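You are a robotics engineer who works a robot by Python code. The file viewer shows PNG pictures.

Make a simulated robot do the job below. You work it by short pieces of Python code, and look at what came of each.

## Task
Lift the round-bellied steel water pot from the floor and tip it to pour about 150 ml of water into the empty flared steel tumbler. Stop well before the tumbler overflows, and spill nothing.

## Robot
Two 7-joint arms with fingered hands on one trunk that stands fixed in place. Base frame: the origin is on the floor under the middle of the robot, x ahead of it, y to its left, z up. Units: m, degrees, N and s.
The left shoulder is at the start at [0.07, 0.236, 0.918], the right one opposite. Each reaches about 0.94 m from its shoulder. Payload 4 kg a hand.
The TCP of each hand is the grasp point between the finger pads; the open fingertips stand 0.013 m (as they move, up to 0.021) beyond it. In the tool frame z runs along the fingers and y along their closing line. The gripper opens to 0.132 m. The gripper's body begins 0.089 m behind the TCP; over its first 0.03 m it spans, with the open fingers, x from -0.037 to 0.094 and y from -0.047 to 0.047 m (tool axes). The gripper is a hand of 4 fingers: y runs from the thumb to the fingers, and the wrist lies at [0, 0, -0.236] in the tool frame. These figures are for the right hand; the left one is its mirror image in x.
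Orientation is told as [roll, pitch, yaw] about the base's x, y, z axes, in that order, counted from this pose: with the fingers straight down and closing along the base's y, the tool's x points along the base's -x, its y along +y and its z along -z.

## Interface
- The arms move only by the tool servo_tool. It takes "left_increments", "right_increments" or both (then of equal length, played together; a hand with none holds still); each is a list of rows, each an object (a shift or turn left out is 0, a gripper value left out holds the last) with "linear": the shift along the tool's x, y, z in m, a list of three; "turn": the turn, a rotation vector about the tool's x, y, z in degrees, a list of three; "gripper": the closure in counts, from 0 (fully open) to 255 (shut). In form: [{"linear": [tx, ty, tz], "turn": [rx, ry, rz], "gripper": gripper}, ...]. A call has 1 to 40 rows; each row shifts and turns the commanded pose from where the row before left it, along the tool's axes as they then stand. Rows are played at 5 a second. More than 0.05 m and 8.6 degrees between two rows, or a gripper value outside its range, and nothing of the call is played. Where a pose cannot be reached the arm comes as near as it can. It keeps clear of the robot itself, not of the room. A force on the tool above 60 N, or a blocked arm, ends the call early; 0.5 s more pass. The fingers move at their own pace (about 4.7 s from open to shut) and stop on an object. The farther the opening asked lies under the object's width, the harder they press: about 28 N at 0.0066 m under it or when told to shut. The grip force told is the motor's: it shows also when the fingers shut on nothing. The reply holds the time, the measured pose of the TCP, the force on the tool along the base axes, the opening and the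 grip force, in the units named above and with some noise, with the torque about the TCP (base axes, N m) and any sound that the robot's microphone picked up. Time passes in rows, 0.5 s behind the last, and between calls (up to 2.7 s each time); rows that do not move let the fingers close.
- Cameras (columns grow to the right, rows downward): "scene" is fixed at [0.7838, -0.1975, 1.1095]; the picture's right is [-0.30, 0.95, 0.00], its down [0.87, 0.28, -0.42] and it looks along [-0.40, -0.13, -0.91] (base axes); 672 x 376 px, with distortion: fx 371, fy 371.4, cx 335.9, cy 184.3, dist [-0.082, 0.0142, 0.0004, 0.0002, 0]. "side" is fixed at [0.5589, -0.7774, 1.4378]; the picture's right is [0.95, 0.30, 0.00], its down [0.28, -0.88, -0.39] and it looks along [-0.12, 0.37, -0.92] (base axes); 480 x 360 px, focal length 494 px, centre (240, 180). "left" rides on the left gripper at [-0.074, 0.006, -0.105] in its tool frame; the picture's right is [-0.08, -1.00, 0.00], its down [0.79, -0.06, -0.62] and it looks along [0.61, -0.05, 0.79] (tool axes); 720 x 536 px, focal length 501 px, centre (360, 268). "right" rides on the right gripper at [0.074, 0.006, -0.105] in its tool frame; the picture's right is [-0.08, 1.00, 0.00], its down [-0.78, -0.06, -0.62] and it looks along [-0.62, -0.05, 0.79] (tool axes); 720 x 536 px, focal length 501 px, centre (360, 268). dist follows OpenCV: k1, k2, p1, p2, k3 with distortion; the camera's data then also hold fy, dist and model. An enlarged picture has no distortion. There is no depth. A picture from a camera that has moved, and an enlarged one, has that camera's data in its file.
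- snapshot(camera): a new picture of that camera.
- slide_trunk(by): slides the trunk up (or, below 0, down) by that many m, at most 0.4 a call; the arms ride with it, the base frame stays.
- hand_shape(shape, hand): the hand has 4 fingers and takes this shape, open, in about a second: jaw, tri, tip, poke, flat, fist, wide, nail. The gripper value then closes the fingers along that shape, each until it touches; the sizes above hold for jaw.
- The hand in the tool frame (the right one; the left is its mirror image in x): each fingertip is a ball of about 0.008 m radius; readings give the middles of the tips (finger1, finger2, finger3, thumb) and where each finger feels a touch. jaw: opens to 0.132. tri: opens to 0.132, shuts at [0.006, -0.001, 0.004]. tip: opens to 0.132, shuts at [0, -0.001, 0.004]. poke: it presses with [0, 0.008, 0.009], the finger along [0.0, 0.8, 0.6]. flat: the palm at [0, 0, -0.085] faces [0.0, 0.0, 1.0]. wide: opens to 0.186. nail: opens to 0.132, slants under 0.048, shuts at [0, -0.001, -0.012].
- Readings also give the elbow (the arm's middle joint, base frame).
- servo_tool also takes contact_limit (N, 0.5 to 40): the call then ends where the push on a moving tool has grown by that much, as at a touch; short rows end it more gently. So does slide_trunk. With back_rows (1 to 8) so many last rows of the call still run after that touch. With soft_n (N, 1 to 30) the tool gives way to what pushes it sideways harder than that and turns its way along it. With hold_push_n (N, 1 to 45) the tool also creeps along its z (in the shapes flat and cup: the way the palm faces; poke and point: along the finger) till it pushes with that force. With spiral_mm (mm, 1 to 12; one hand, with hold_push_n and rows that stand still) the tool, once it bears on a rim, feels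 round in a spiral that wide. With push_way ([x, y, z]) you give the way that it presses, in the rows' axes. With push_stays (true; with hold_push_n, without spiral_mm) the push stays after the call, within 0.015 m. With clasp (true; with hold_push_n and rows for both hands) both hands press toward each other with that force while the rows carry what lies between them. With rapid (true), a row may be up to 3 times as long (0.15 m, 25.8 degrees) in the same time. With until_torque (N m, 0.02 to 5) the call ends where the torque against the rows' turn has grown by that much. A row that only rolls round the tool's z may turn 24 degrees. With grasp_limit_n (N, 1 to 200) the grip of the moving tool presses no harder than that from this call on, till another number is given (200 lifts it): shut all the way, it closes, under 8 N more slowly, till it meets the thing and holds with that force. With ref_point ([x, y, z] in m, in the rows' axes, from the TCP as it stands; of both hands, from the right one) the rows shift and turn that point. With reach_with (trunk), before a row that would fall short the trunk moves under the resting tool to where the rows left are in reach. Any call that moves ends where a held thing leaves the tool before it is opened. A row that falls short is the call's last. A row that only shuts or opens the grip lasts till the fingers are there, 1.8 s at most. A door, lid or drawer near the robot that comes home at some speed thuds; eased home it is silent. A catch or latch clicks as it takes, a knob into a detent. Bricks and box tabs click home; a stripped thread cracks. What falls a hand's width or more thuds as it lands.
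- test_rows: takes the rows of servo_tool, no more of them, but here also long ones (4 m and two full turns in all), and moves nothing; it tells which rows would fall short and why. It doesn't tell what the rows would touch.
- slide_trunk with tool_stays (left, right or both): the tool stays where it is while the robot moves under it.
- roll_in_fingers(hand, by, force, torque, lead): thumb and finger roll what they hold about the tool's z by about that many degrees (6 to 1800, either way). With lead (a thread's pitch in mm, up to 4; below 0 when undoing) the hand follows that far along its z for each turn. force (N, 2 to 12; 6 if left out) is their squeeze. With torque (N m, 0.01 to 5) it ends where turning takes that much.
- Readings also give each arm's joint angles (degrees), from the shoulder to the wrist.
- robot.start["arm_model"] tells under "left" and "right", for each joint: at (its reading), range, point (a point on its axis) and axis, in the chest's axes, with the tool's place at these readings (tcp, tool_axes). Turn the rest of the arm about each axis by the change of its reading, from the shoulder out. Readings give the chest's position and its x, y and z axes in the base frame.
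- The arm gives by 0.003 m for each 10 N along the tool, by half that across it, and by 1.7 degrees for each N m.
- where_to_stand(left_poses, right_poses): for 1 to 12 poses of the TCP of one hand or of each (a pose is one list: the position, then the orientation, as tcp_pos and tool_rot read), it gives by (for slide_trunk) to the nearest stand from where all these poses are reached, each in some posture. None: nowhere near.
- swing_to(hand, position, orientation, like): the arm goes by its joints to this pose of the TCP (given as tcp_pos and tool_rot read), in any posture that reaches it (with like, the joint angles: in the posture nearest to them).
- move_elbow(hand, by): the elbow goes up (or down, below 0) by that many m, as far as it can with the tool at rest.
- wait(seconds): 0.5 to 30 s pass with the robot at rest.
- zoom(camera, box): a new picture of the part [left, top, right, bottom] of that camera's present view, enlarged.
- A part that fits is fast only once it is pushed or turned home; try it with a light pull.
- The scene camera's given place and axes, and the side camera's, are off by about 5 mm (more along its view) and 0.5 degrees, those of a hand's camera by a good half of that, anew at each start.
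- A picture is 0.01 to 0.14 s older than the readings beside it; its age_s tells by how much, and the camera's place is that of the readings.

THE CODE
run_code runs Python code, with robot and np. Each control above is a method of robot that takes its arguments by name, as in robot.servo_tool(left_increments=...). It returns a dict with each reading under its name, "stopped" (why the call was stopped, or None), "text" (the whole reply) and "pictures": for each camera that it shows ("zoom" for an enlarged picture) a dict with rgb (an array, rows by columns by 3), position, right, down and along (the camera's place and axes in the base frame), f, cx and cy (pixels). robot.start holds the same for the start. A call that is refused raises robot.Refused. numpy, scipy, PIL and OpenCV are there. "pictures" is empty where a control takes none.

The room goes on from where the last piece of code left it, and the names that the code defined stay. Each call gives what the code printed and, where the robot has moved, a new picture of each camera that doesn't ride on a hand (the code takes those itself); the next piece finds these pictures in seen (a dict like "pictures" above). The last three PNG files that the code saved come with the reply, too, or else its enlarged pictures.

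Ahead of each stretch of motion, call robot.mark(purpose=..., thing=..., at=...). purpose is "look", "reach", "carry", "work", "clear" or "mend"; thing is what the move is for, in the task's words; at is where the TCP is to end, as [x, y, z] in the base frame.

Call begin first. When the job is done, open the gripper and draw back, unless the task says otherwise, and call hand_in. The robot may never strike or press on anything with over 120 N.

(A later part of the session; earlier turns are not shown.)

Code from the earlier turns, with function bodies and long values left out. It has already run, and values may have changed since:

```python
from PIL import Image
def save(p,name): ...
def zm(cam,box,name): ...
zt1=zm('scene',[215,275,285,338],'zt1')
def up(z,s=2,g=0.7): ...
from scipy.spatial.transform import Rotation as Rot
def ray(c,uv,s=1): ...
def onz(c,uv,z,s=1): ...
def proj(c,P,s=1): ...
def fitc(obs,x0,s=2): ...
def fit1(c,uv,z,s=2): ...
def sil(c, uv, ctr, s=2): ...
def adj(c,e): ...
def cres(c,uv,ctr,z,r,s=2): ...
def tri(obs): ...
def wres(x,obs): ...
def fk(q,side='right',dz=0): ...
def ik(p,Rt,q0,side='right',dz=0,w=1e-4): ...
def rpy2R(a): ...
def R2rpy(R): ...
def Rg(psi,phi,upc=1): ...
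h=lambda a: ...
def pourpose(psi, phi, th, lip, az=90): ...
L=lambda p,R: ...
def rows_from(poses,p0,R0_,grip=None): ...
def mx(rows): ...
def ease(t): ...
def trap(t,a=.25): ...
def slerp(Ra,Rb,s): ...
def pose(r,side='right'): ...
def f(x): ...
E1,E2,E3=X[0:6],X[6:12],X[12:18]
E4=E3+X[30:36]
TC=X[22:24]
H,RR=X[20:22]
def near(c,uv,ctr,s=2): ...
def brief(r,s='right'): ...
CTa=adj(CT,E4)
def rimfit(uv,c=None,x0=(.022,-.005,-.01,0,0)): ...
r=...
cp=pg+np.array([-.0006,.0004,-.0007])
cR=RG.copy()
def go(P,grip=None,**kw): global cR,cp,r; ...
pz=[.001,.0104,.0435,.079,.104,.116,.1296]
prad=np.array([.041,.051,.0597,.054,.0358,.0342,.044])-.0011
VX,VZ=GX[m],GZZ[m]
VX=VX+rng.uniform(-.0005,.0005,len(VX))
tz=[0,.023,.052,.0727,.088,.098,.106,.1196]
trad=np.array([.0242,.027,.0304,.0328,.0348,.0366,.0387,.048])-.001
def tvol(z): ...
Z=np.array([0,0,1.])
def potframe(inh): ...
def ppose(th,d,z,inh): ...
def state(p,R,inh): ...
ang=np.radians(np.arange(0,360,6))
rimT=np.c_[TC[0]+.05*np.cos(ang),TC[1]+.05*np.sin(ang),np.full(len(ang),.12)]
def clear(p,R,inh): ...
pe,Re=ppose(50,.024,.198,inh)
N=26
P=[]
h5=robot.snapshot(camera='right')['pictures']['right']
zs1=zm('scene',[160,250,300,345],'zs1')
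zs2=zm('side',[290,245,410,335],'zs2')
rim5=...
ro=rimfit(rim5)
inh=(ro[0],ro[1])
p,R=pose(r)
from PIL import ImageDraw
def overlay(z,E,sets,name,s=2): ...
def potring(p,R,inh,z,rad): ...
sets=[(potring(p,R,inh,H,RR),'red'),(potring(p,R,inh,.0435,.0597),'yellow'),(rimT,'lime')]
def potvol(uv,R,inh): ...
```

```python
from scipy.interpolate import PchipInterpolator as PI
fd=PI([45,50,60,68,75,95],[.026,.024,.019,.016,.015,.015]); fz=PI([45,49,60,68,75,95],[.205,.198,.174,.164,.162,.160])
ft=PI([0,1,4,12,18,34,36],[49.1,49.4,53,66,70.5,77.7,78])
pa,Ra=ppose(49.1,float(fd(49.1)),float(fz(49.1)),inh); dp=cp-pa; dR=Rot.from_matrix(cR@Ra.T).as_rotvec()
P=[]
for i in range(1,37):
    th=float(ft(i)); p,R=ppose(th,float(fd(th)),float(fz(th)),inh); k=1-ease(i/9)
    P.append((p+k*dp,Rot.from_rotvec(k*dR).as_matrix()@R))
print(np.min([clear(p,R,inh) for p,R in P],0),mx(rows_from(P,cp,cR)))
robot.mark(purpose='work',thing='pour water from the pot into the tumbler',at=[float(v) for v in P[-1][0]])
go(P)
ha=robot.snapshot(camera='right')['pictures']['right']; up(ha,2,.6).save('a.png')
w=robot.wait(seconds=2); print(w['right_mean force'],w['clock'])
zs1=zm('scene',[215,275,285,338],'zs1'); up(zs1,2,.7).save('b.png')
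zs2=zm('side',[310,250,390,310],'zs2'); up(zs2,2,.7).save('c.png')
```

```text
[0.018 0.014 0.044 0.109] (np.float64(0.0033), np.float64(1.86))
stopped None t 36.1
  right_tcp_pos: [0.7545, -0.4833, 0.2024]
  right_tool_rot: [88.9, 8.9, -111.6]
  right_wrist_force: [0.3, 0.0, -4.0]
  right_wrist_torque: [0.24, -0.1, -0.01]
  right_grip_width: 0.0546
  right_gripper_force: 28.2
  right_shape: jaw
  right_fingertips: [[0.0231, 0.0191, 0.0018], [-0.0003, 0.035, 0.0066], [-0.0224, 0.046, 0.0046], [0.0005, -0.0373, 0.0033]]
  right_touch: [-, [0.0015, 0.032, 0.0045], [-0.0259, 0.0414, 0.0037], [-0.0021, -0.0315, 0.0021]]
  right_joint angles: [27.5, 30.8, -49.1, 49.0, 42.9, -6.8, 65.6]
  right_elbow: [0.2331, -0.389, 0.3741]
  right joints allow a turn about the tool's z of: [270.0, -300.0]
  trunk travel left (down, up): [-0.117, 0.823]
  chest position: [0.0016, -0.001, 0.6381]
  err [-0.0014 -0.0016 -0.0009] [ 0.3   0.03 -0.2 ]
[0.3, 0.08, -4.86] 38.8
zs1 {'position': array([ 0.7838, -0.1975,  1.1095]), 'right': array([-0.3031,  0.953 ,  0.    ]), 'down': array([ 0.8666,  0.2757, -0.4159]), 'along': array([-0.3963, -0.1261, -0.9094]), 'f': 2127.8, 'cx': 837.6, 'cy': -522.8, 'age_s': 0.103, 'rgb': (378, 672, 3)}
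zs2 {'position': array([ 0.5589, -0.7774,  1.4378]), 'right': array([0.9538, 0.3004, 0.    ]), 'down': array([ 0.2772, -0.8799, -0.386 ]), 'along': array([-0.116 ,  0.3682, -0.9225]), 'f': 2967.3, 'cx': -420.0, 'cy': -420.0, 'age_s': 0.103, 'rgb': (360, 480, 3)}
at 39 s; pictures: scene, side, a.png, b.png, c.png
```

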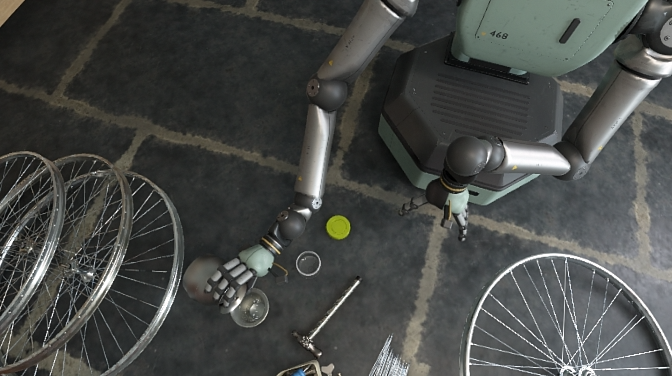

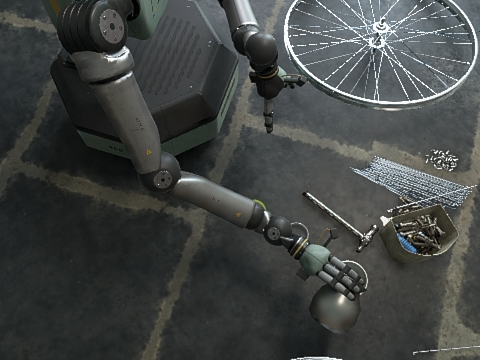

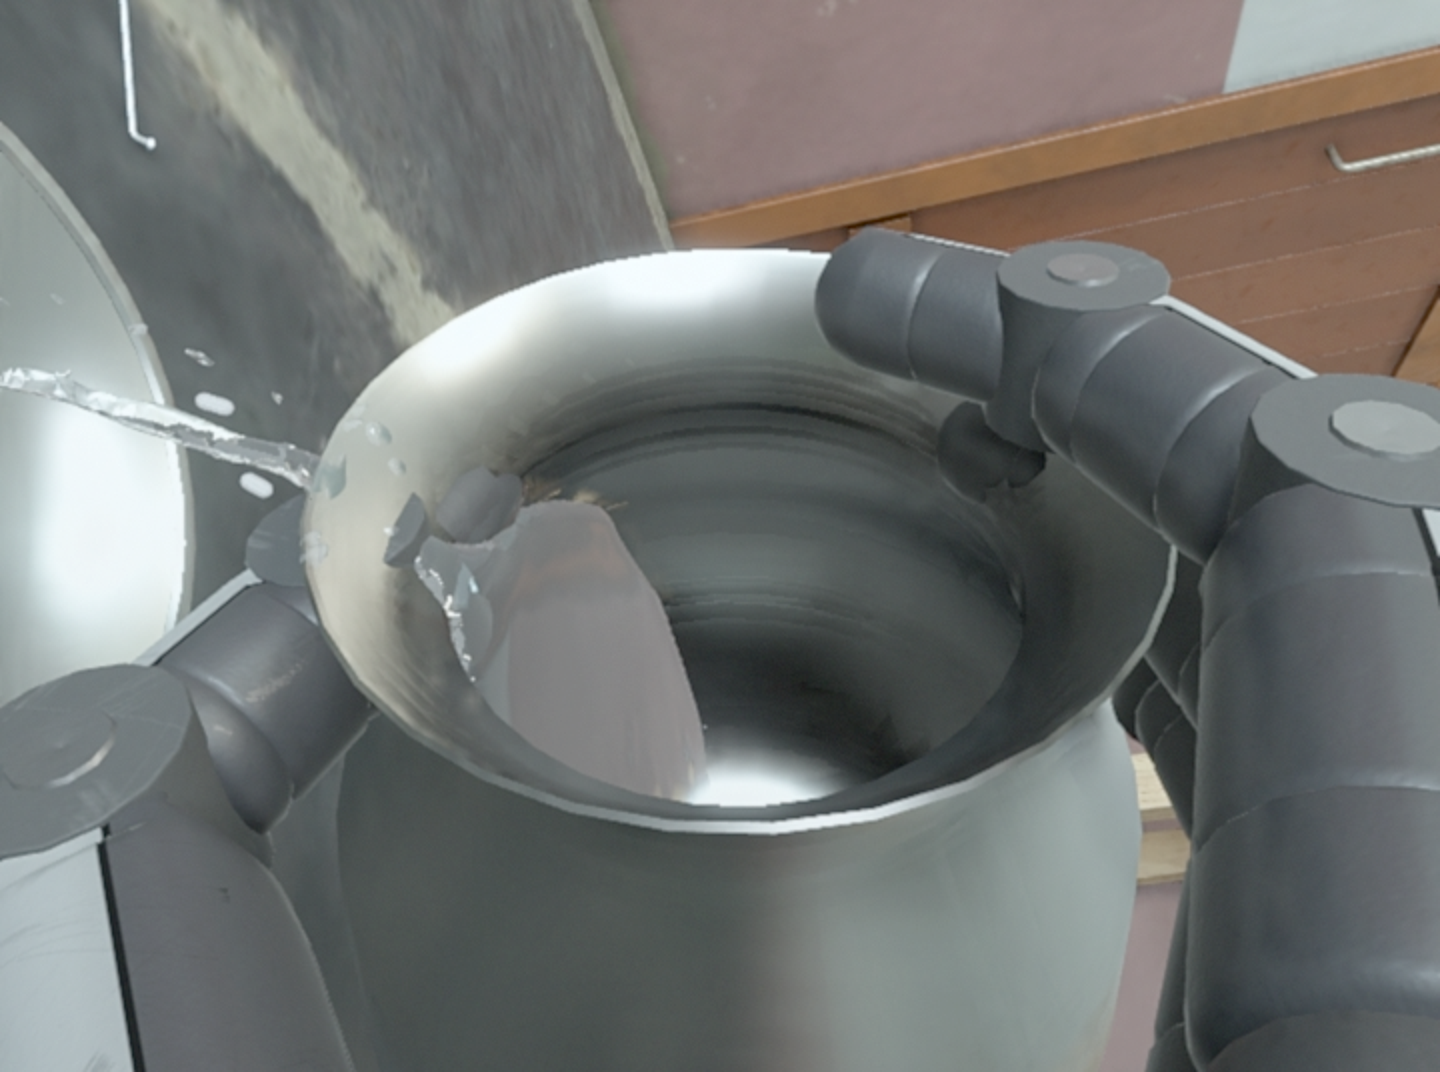

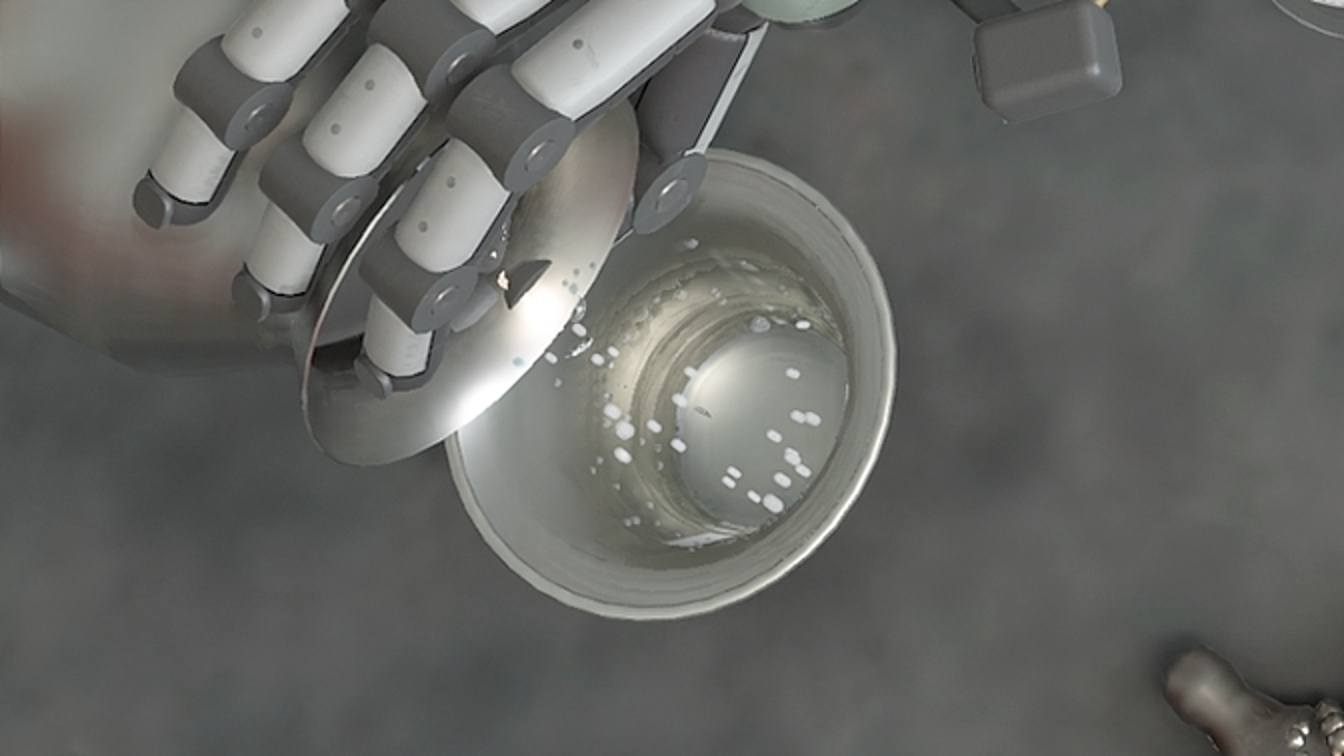

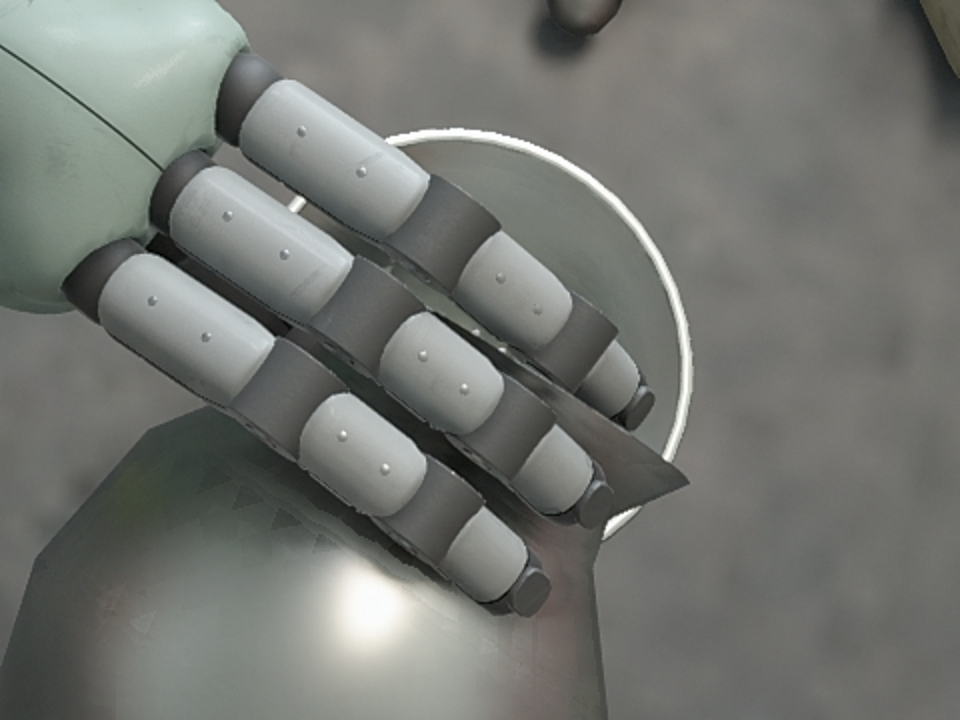

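```python
import cv2
def level(name='b.png'):
    z=robot.zoom(camera='scene',box=[215,275,285,338])['pictures']['zoom']
    A=z['rgb'].astype(float); B=zt1['rgb'].astype(float); k=np.median(A[320:,:500])/np.median(B[320:,:500])
    D=np.clip(128+3*(A/k-B),0,255).astype(np.uint8)
    outs=[]
    for arr in ((255*(A/255)**.8).astype(np.uint8),D):
        im=Image.fromarray(arr).resize((672*3,378*3),Image.BICUBIC); d=ImageDraw.Draw(im)
        if arr is D:
          for zz_,col in ((.02,'blue'),(.04,'lime'),(.066,'red')):
            rad=np.interp(zz_,tz,trad)
            for u_,v_ in proj(adj(z,E1),np.c_[TC[0]+rad*np.cos(ang[::2]),TC[1]+rad*np.sin(ang[::2]),np.full(30,zz_)],3): d.ellipse([u_-1,v_-1,u_+1,v_+1],fill=col)
        outs.append(np.array(im)[200:950,650:1370])
    Image.fromarray(np.hstack(outs)).save(name); return z
zl1=level()
hb=robot.snapshot(camera='right')['pictures']['right']; up(hb,2,.6).save('a.png')
```

```text
at 43 s; pictures: b.png, a.png
```

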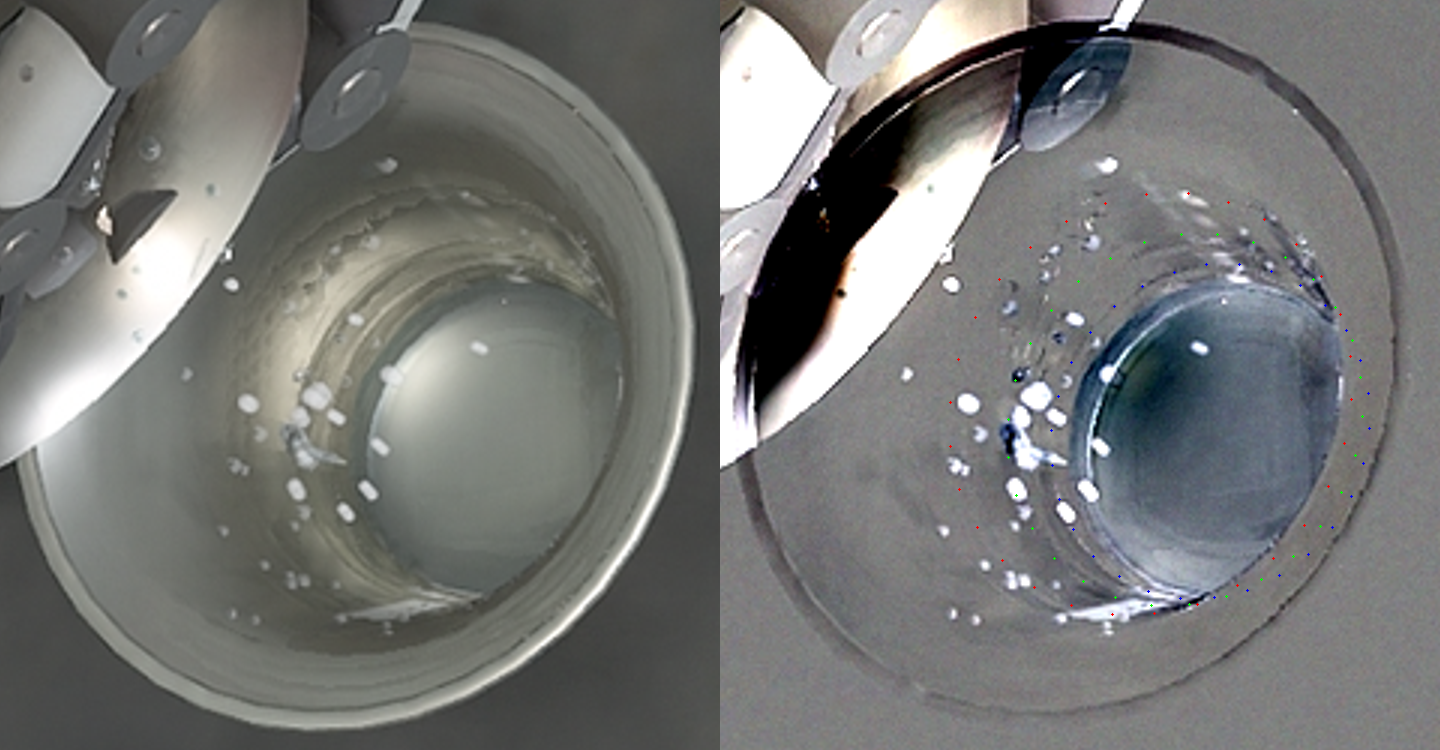

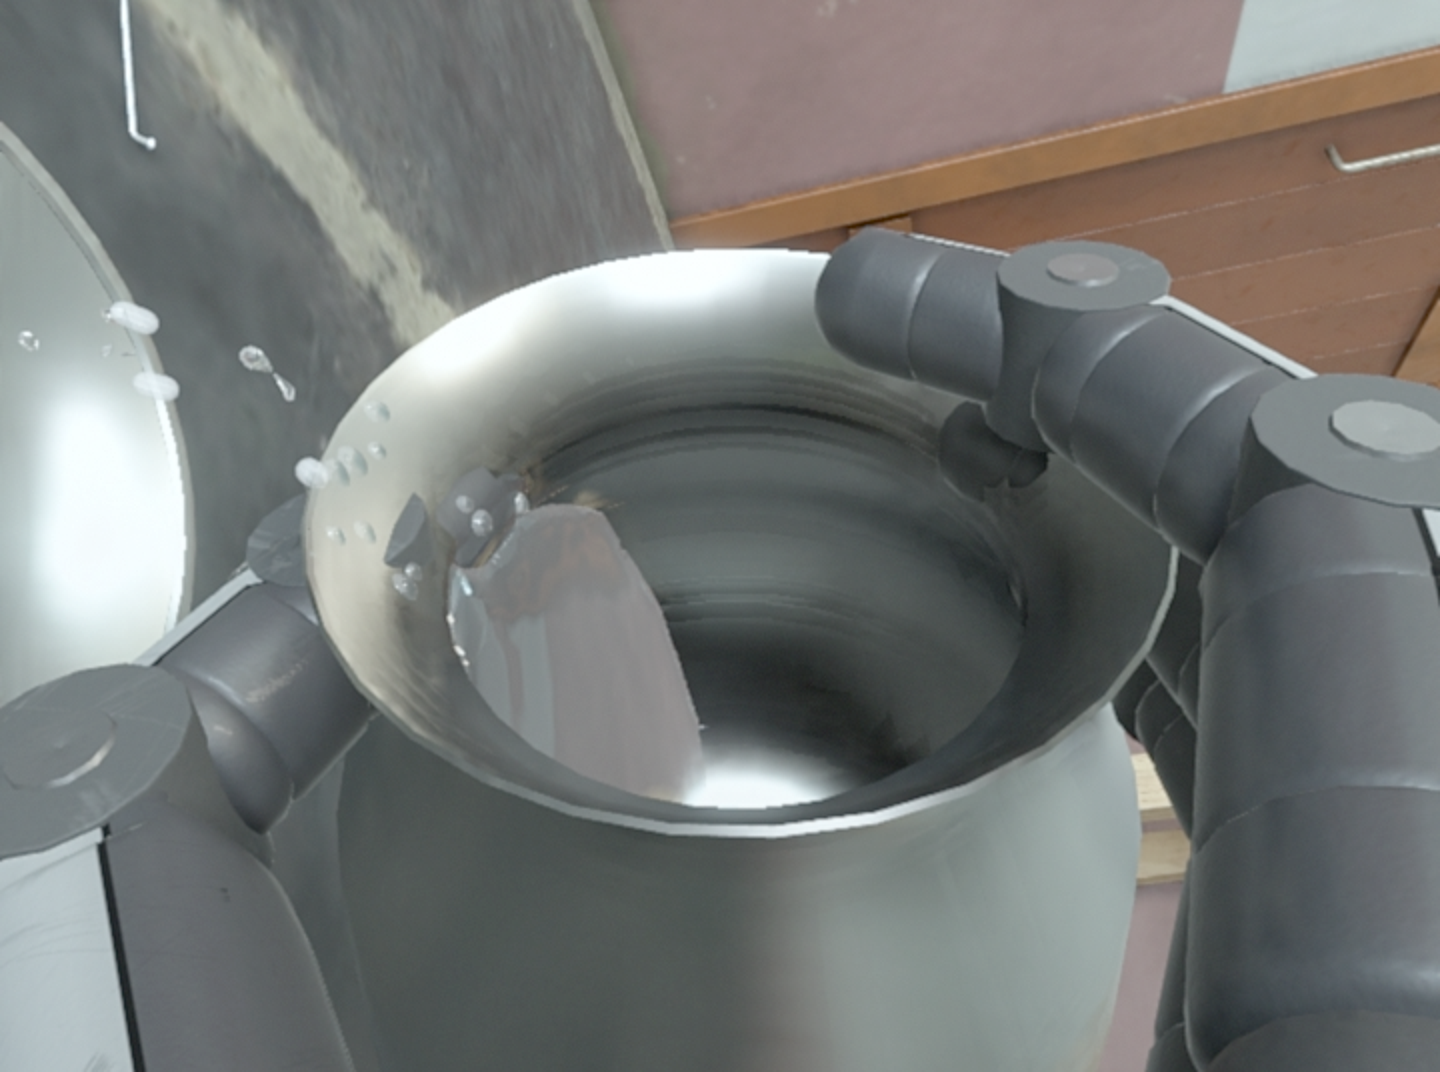

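```python
rim6=[(302,535),(316,468),(360,393),(430,334),(520,287),(630,256),(740,248),(825,254),(1176,548),(1170,600),(1125,683),(1060,741),(960,794),(860,826),(740,837),(630,828),(530,801),(440,758),(360,695),(322,635)]
ro=rimfit(rim6); print(ro,np.degrees(np.arcsin(ro[1][1:]))); inh6=(ro[0],ro[1])
p,R=pose(w); print(state(p,R,inh6))
print(potvol([(545,506),(600,511),(630,555),(664,610),(682,665),(700,735)],R,inh6))
def tlev(uv,z=zl1):
    uv=np.array(uv,float); uv[:,0]=uv[:,0]%720+650; uv[:,1]+=200; out=[]
    for q_ in uv:
        zs_=np.arange(0,.11,.0002); e=[np.linalg.norm(onz(adj(z,E1),q_,k,3)[0,:2]-TC)-np.interp(k,tz,trad) for k in zs_]
        k=zs_[np.argmax(np.array(e)<0)]; out.append((round(k,4),round(tvol(k))))
    return out
print(tlev([(1071,430),(1083,375),(1112,332),(1160,295)]))
print('bottom edge',tlev([(368,440),(385,378),(410,345),(450,313)]))
```

```text
(array([ 0.0137, -0.0009, -0.0173]), array([ 0.9924,  0.0647, -0.1046]), np.float64(0.00012)) [ 3.70962815 -6.00412135]
(77.3, array([-0.0051, -0.0156,  0.161 ]))
[(np.float64(0.095), 247), (np.float64(0.077), 259), (np.float64(0.062), 263), (np.float64(0.041), 271), (np.float64(0.027), 271), (np.float64(0.009), 264)]
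[(np.float64(0.0114), 17), (np.float64(0.013), 20), (np.float64(0.0128), 20), (np.float64(0.0122), 19)]
bottom edge [(np.float64(0.003), 2), (np.float64(0.0034), 2), (np.float64(0.0024), 1), (np.float64(0.0016), -1)]
at 43 s; pictures: none, as the robot has not moved
```

```python
N=24; P=[]
for i in range(1,N+1):
    s=trap(i/N,.15); P.append(ppose(78+11.3*s,.015+.003*s,float(fz(78))-.004*s,inh))
print(np.min([clear(p,R,inh) for p,R in P],0))
robot.mark(purpose='work',thing='pour water from the pot into the tumbler',at=[float(v) for v in P[-1][0]])
go(P)
ha=robot.snapshot(camera='right')['pictures']['right']; up(ha,2,.6).save('a.png')
w=robot.wait(seconds=2); print(w['right_mean force'],w['clock'],state(*pose(w),inh6))
zl2=level()
hb=robot.snapshot(camera='right')['pictures']['right']; up(hb,2,.6).save('c.png')
```

```text
[0.025 0.012 0.057 0.128]
stopped None t 48.2
  right_tcp_pos: [0.758, -0.4771, 0.2047]
  right_tool_rot: [90.4, -2.3, -111.4]
  right_wrist_force: [0.0, -0.3, -2.9]
  right_wrist_torque: [0.19, -0.11, 0.02]
  right_grip_width: 0.0545
  right_gripper_force: 27.7
  right_shape: jaw
  right_fingertips: [[0.0231, 0.0191, 0.0018], [-0.0003, 0.035, 0.0066], [-0.0224, 0.046, 0.0046], [0.0005, -0.0373, 0.0033]]
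  right_touch: [-, [0.0021, 0.0305, 0.0044], [-0.0253, 0.0415, 0.0038], [-0.0015, -0.0306, 0.002]]
  right_joint angles: [29.8, 30.3, -54.6, 46.0, 46.0, -8.0, 57.7]
  right_elbow: [0.2413, -0.3893, 0.3736]
  right joints allow a turn about the tool's z of: [280.0, -290.0]
  trunk travel left (down, up): [-0.117, 0.823]
  chest position: [0.0021, -0.0006, 0.6383]
  err [ 0.0006 -0.0009  0.0013] [ 0.24 -0.21 -0.08]
[0.0, 0.18, -3.84] 50.9 (88.9, array([-0.004 , -0.018 ,  0.1589]))
at 52 s; pictures: scene, side, a.png, b.png, c.png
```

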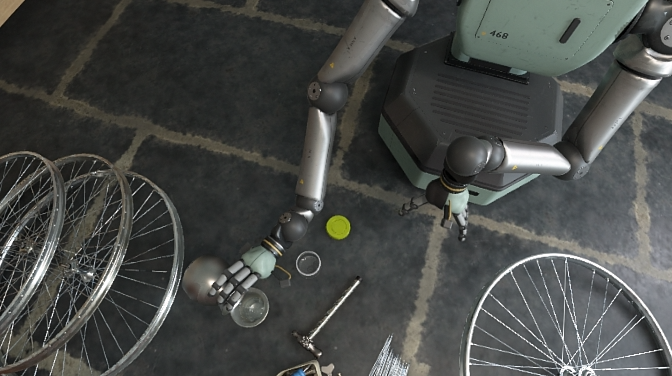

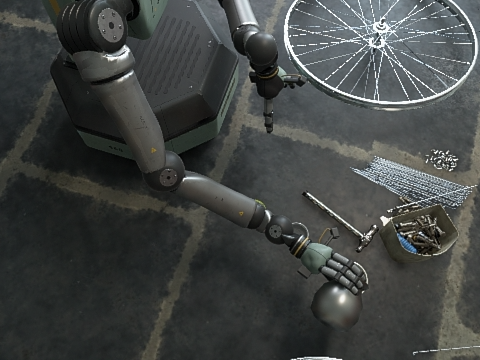

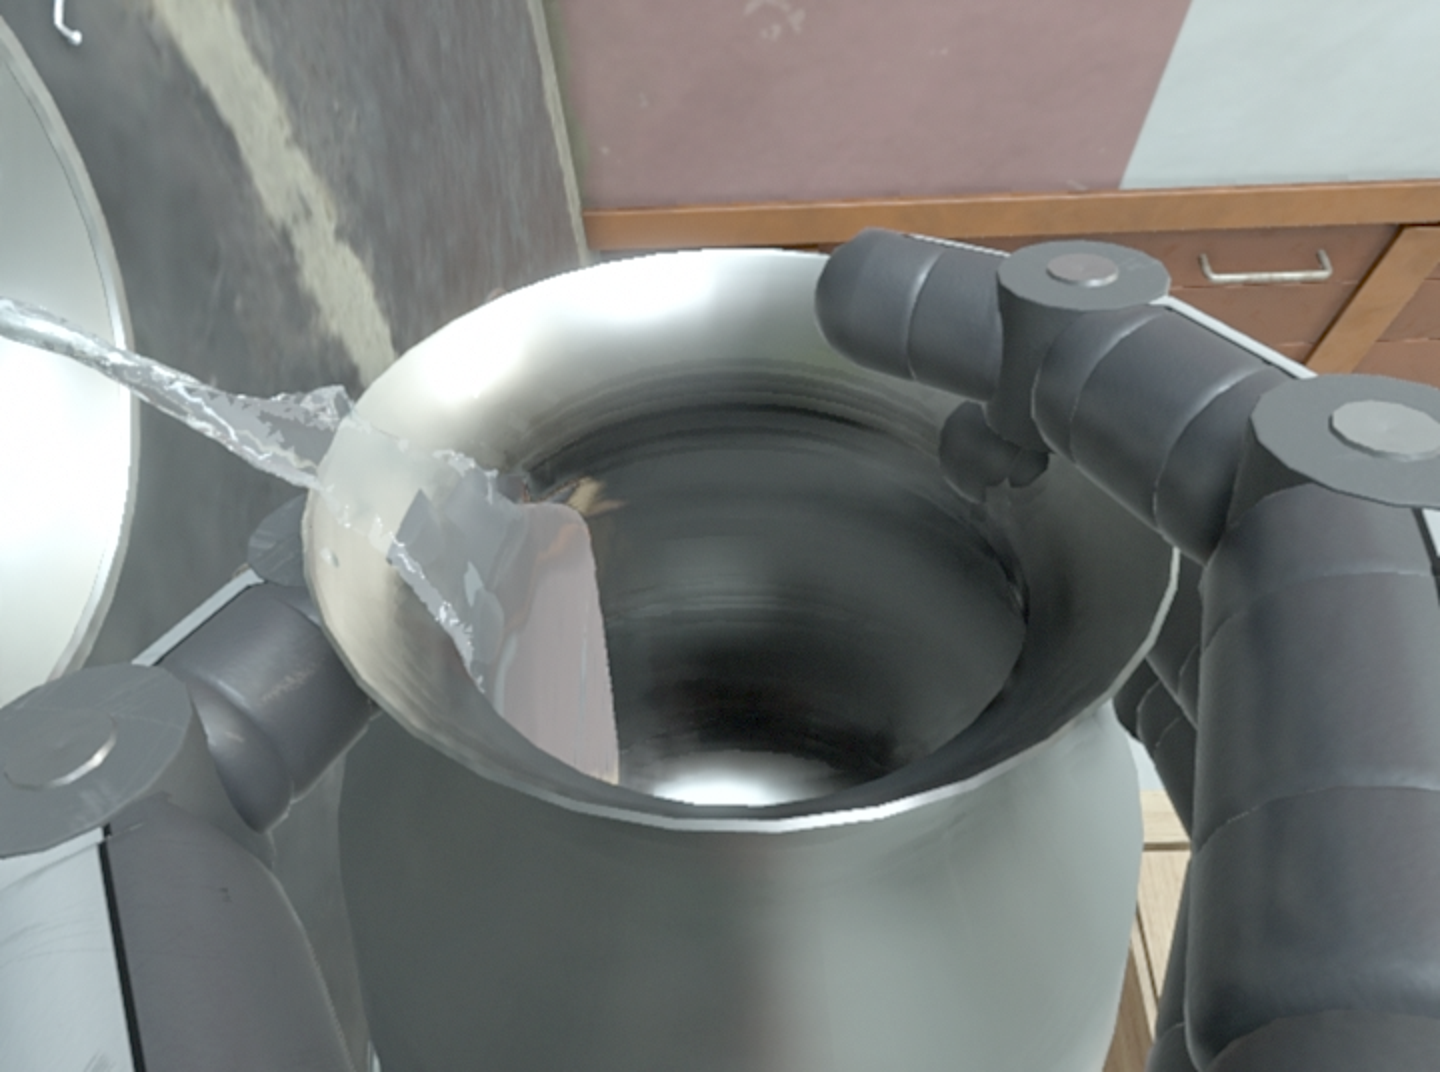

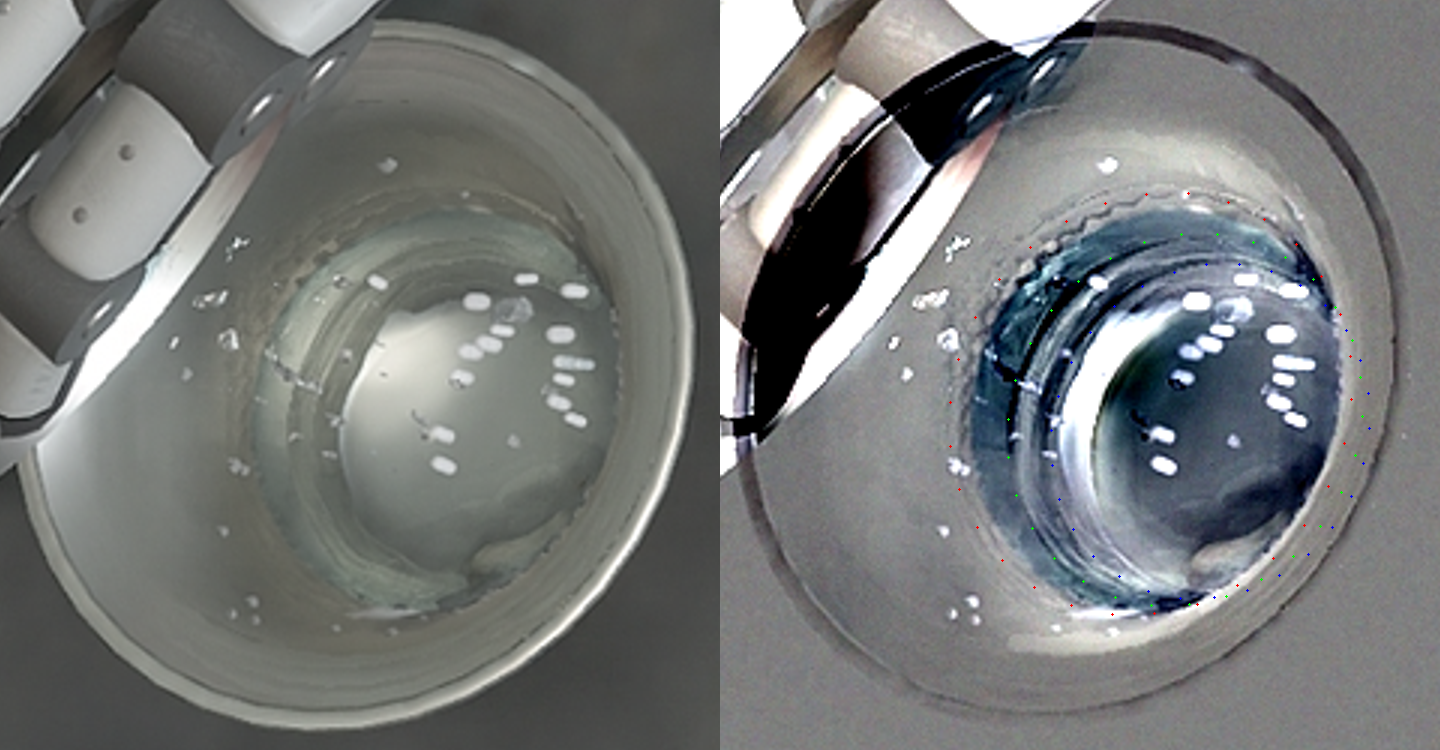

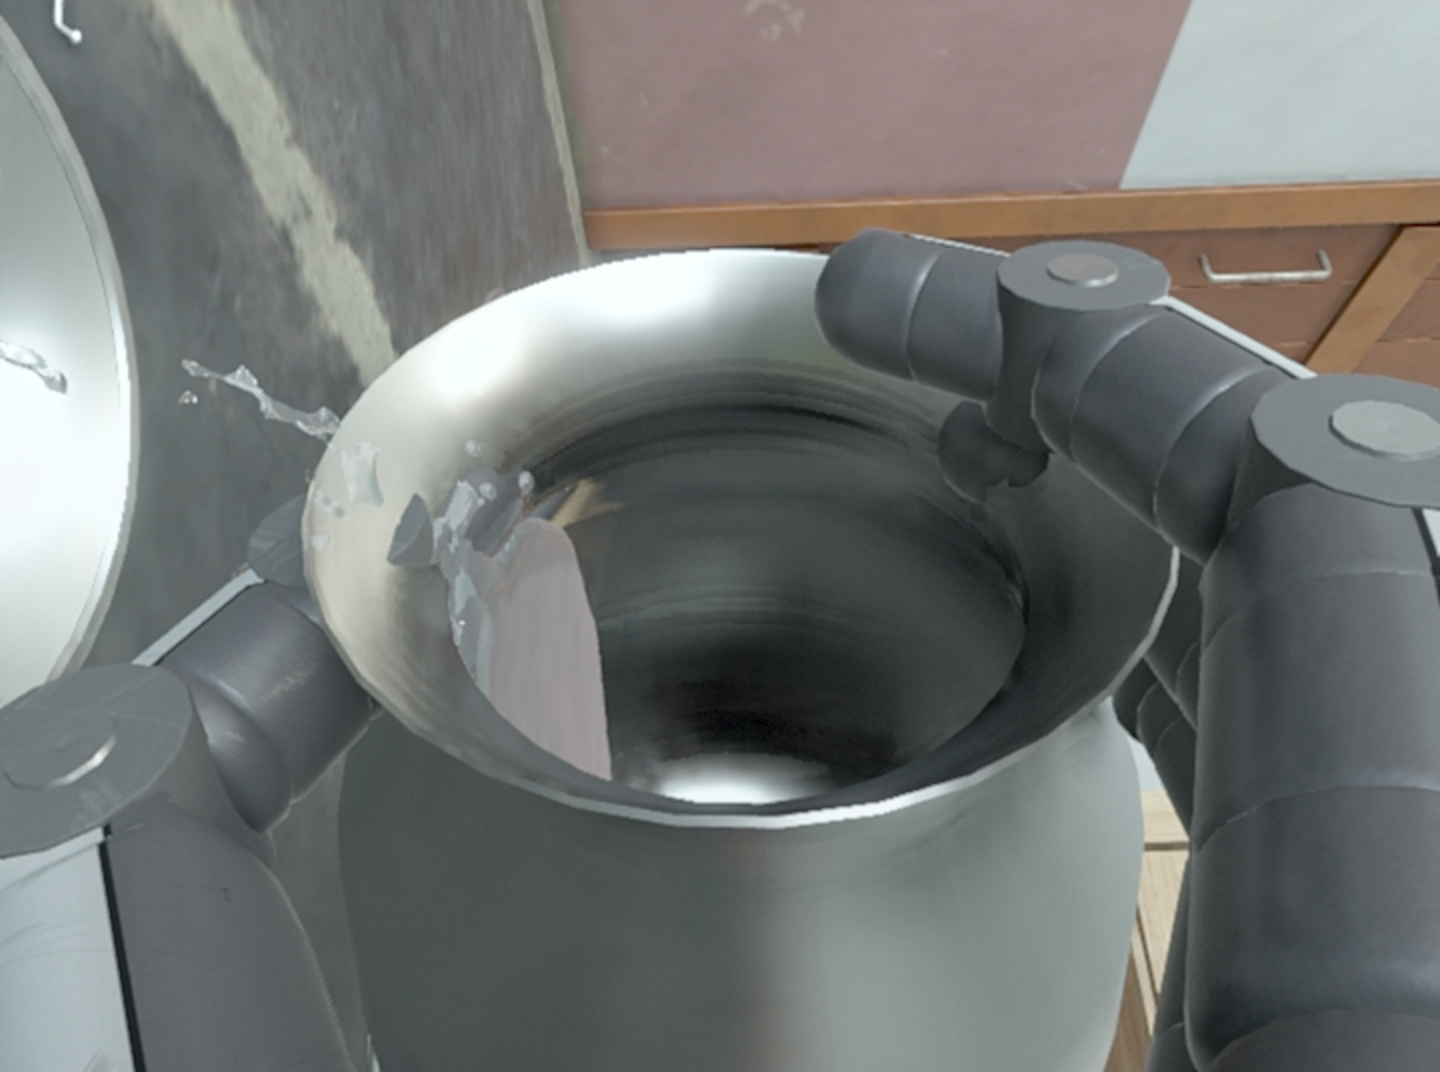

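```python
print(tlev([(972,430),(976,370),(1005,300),(1060,248),(1110,220),(1170,209),(990,520)]))
rim7=[(302,535),(316,468),(360,393),(430,334),(520,287),(630,256),(740,248),(825,254),(1179,548),(1173,600),(1127,683),(1060,740),(960,791),(860,821),(740,830),(630,820),(530,793),(440,752),(360,690),(322,632)]
ro=rimfit(rim7); print(ro,np.degrees(np.arcsin(ro[1][1:]))); inh7=(ro[0],ro[1])
p,R=pose(w); print(state(p,R,inh7))
print(potvol([(540,518),(568,535),(583,580),(597,630),(604,690),(610,765)],R,inh7))
zl3=level()
```

```text
[(np.float64(0.0562), 122), (np.float64(0.058), 127), (np.float64(0.0592), 130), (np.float64(0.0574), 125), (np.float64(0.0574), 125), (np.float64(0.0562), 122), (np.float64(0.0582), 128)]
(array([ 0.0141, -0.0006, -0.0173]), array([ 0.9933,  0.0655, -0.0948]), np.float64(0.00015)) [ 3.75556221 -5.4398087 ]
(88.9, array([-0.0038, -0.0176,  0.1592]))
[(np.float64(0.089), 143), (np.float64(0.075), 155), (np.float64(0.06), 160), (np.float64(0.042), 163), (np.float64(0.028), 165), (np.float64(0.009), 162)]
at 54 s; pictures: b.png
```

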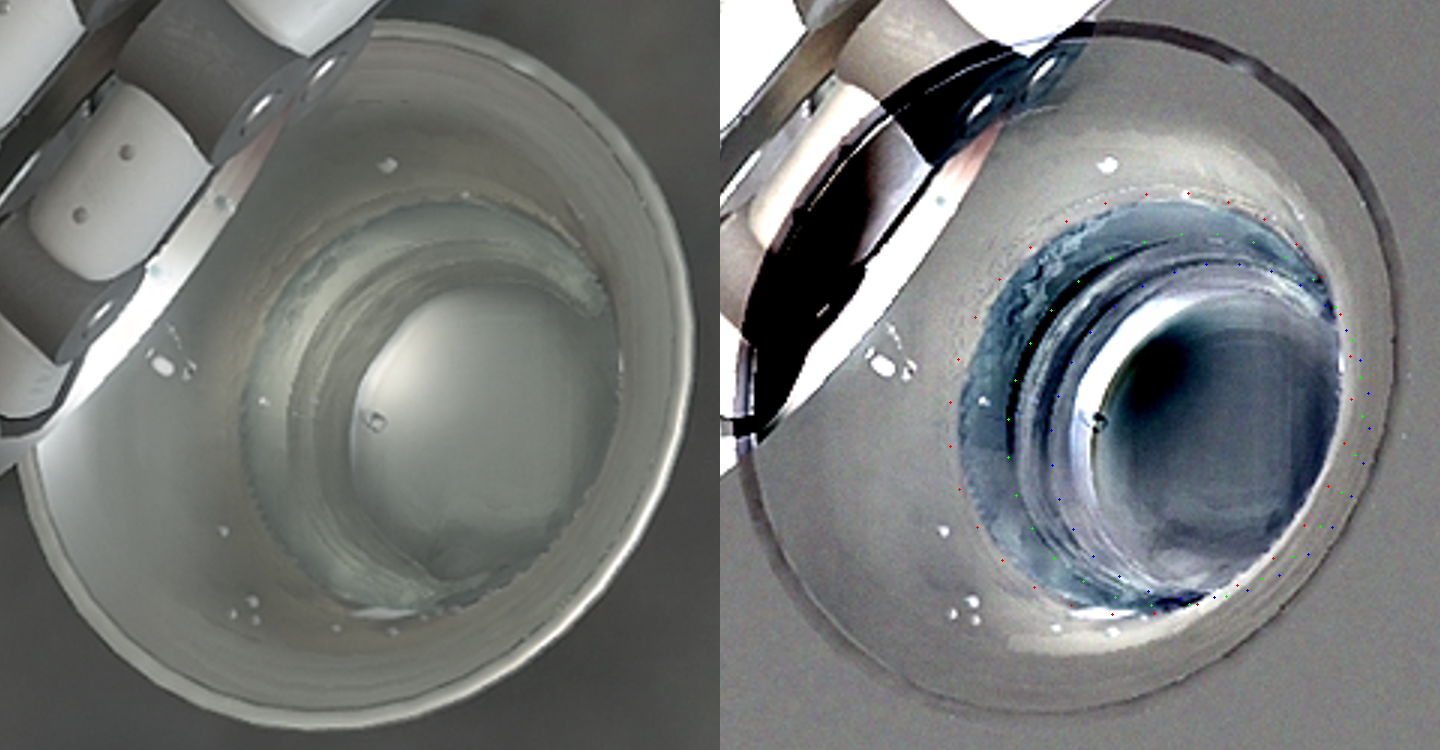

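```python
print(tlev([(958,430),(966,370),(995,300),(1055,240),(1108,211),(1170,201),(978,520)]))
z0=float(fz(78))-.004
P=[ppose(89.3+2.4*ease(i/5),.018,z0,inh) for i in range(1,19)]
for i in range(1,21):
    s=ease(i/20); th=91.7+(55-91.7)*s; k=1-ease(i/10)
    P.append(ppose(th,float(fd(th))+.003*k,float(fz(th))+(z0-float(fz(91.7)))*k,inh))
print(np.min([clear(p,R,inh7) for p,R in P],0),mx(rows_from(P,cp,cR)))
robot.mark(purpose='work',thing='pour water from the pot into the tumbler',at=[float(v) for v in P[-1][0]])
go(P)
zl4=level()
hb=robot.snapshot(camera='right')['pictures']['right']; up(hb,2,.6).save('c.png')
```

```text
[(np.float64(0.0624), 140), (np.float64(0.062), 139), (np.float64(0.0628), 141), (np.float64(0.0618), 138), (np.float64(0.0622), 139), (np.float64(0.061), 136), (np.float64(0.0638), 144)]
[0.018 0.012 0.044 0.109] (np.float64(0.003), np.float64(2.74))
stopped None t 62.3
  right_tcp_pos: [0.7506, -0.5049, 0.2146]
  right_tool_rot: [86.3, 31.4, -112.7]
  right_wrist_force: [0.5, 0.7, -3.6]
  right_wrist_torque: [0.14, -0.08, -0.03]
  right_grip_width: 0.0541
  right_gripper_force: 27.3
  right_shape: jaw
  right_fingertips: [[0.0231, 0.0191, 0.0018], [-0.0003, 0.035, 0.0066], [-0.0224, 0.046, 0.0046], [0.0005, -0.0373, 0.0033]]
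  right_touch: [-, [0.0018, 0.0311, 0.0037], [-0.0271, 0.0422, 0.0044], [-0.0024, -0.0319, 0.0024]]
  right_joint angles: [24.0, 34.4, -41.8, 55.9, 36.7, -7.4, 84.4]
  right_elbow: [0.2137, -0.411, 0.3755]
  right joints allow a turn about the tool's z of: [240.0, -320.0]
  trunk travel left (down, up): [-0.117, 0.823]
  chest position: [0.0021, -0.0012, 0.6376]
  err [ 0.0001 -0.0031  0.0014] [-0.12 -0.12 -0.39]
at 62 s; pictures: scene, side, b.png, c.png
```

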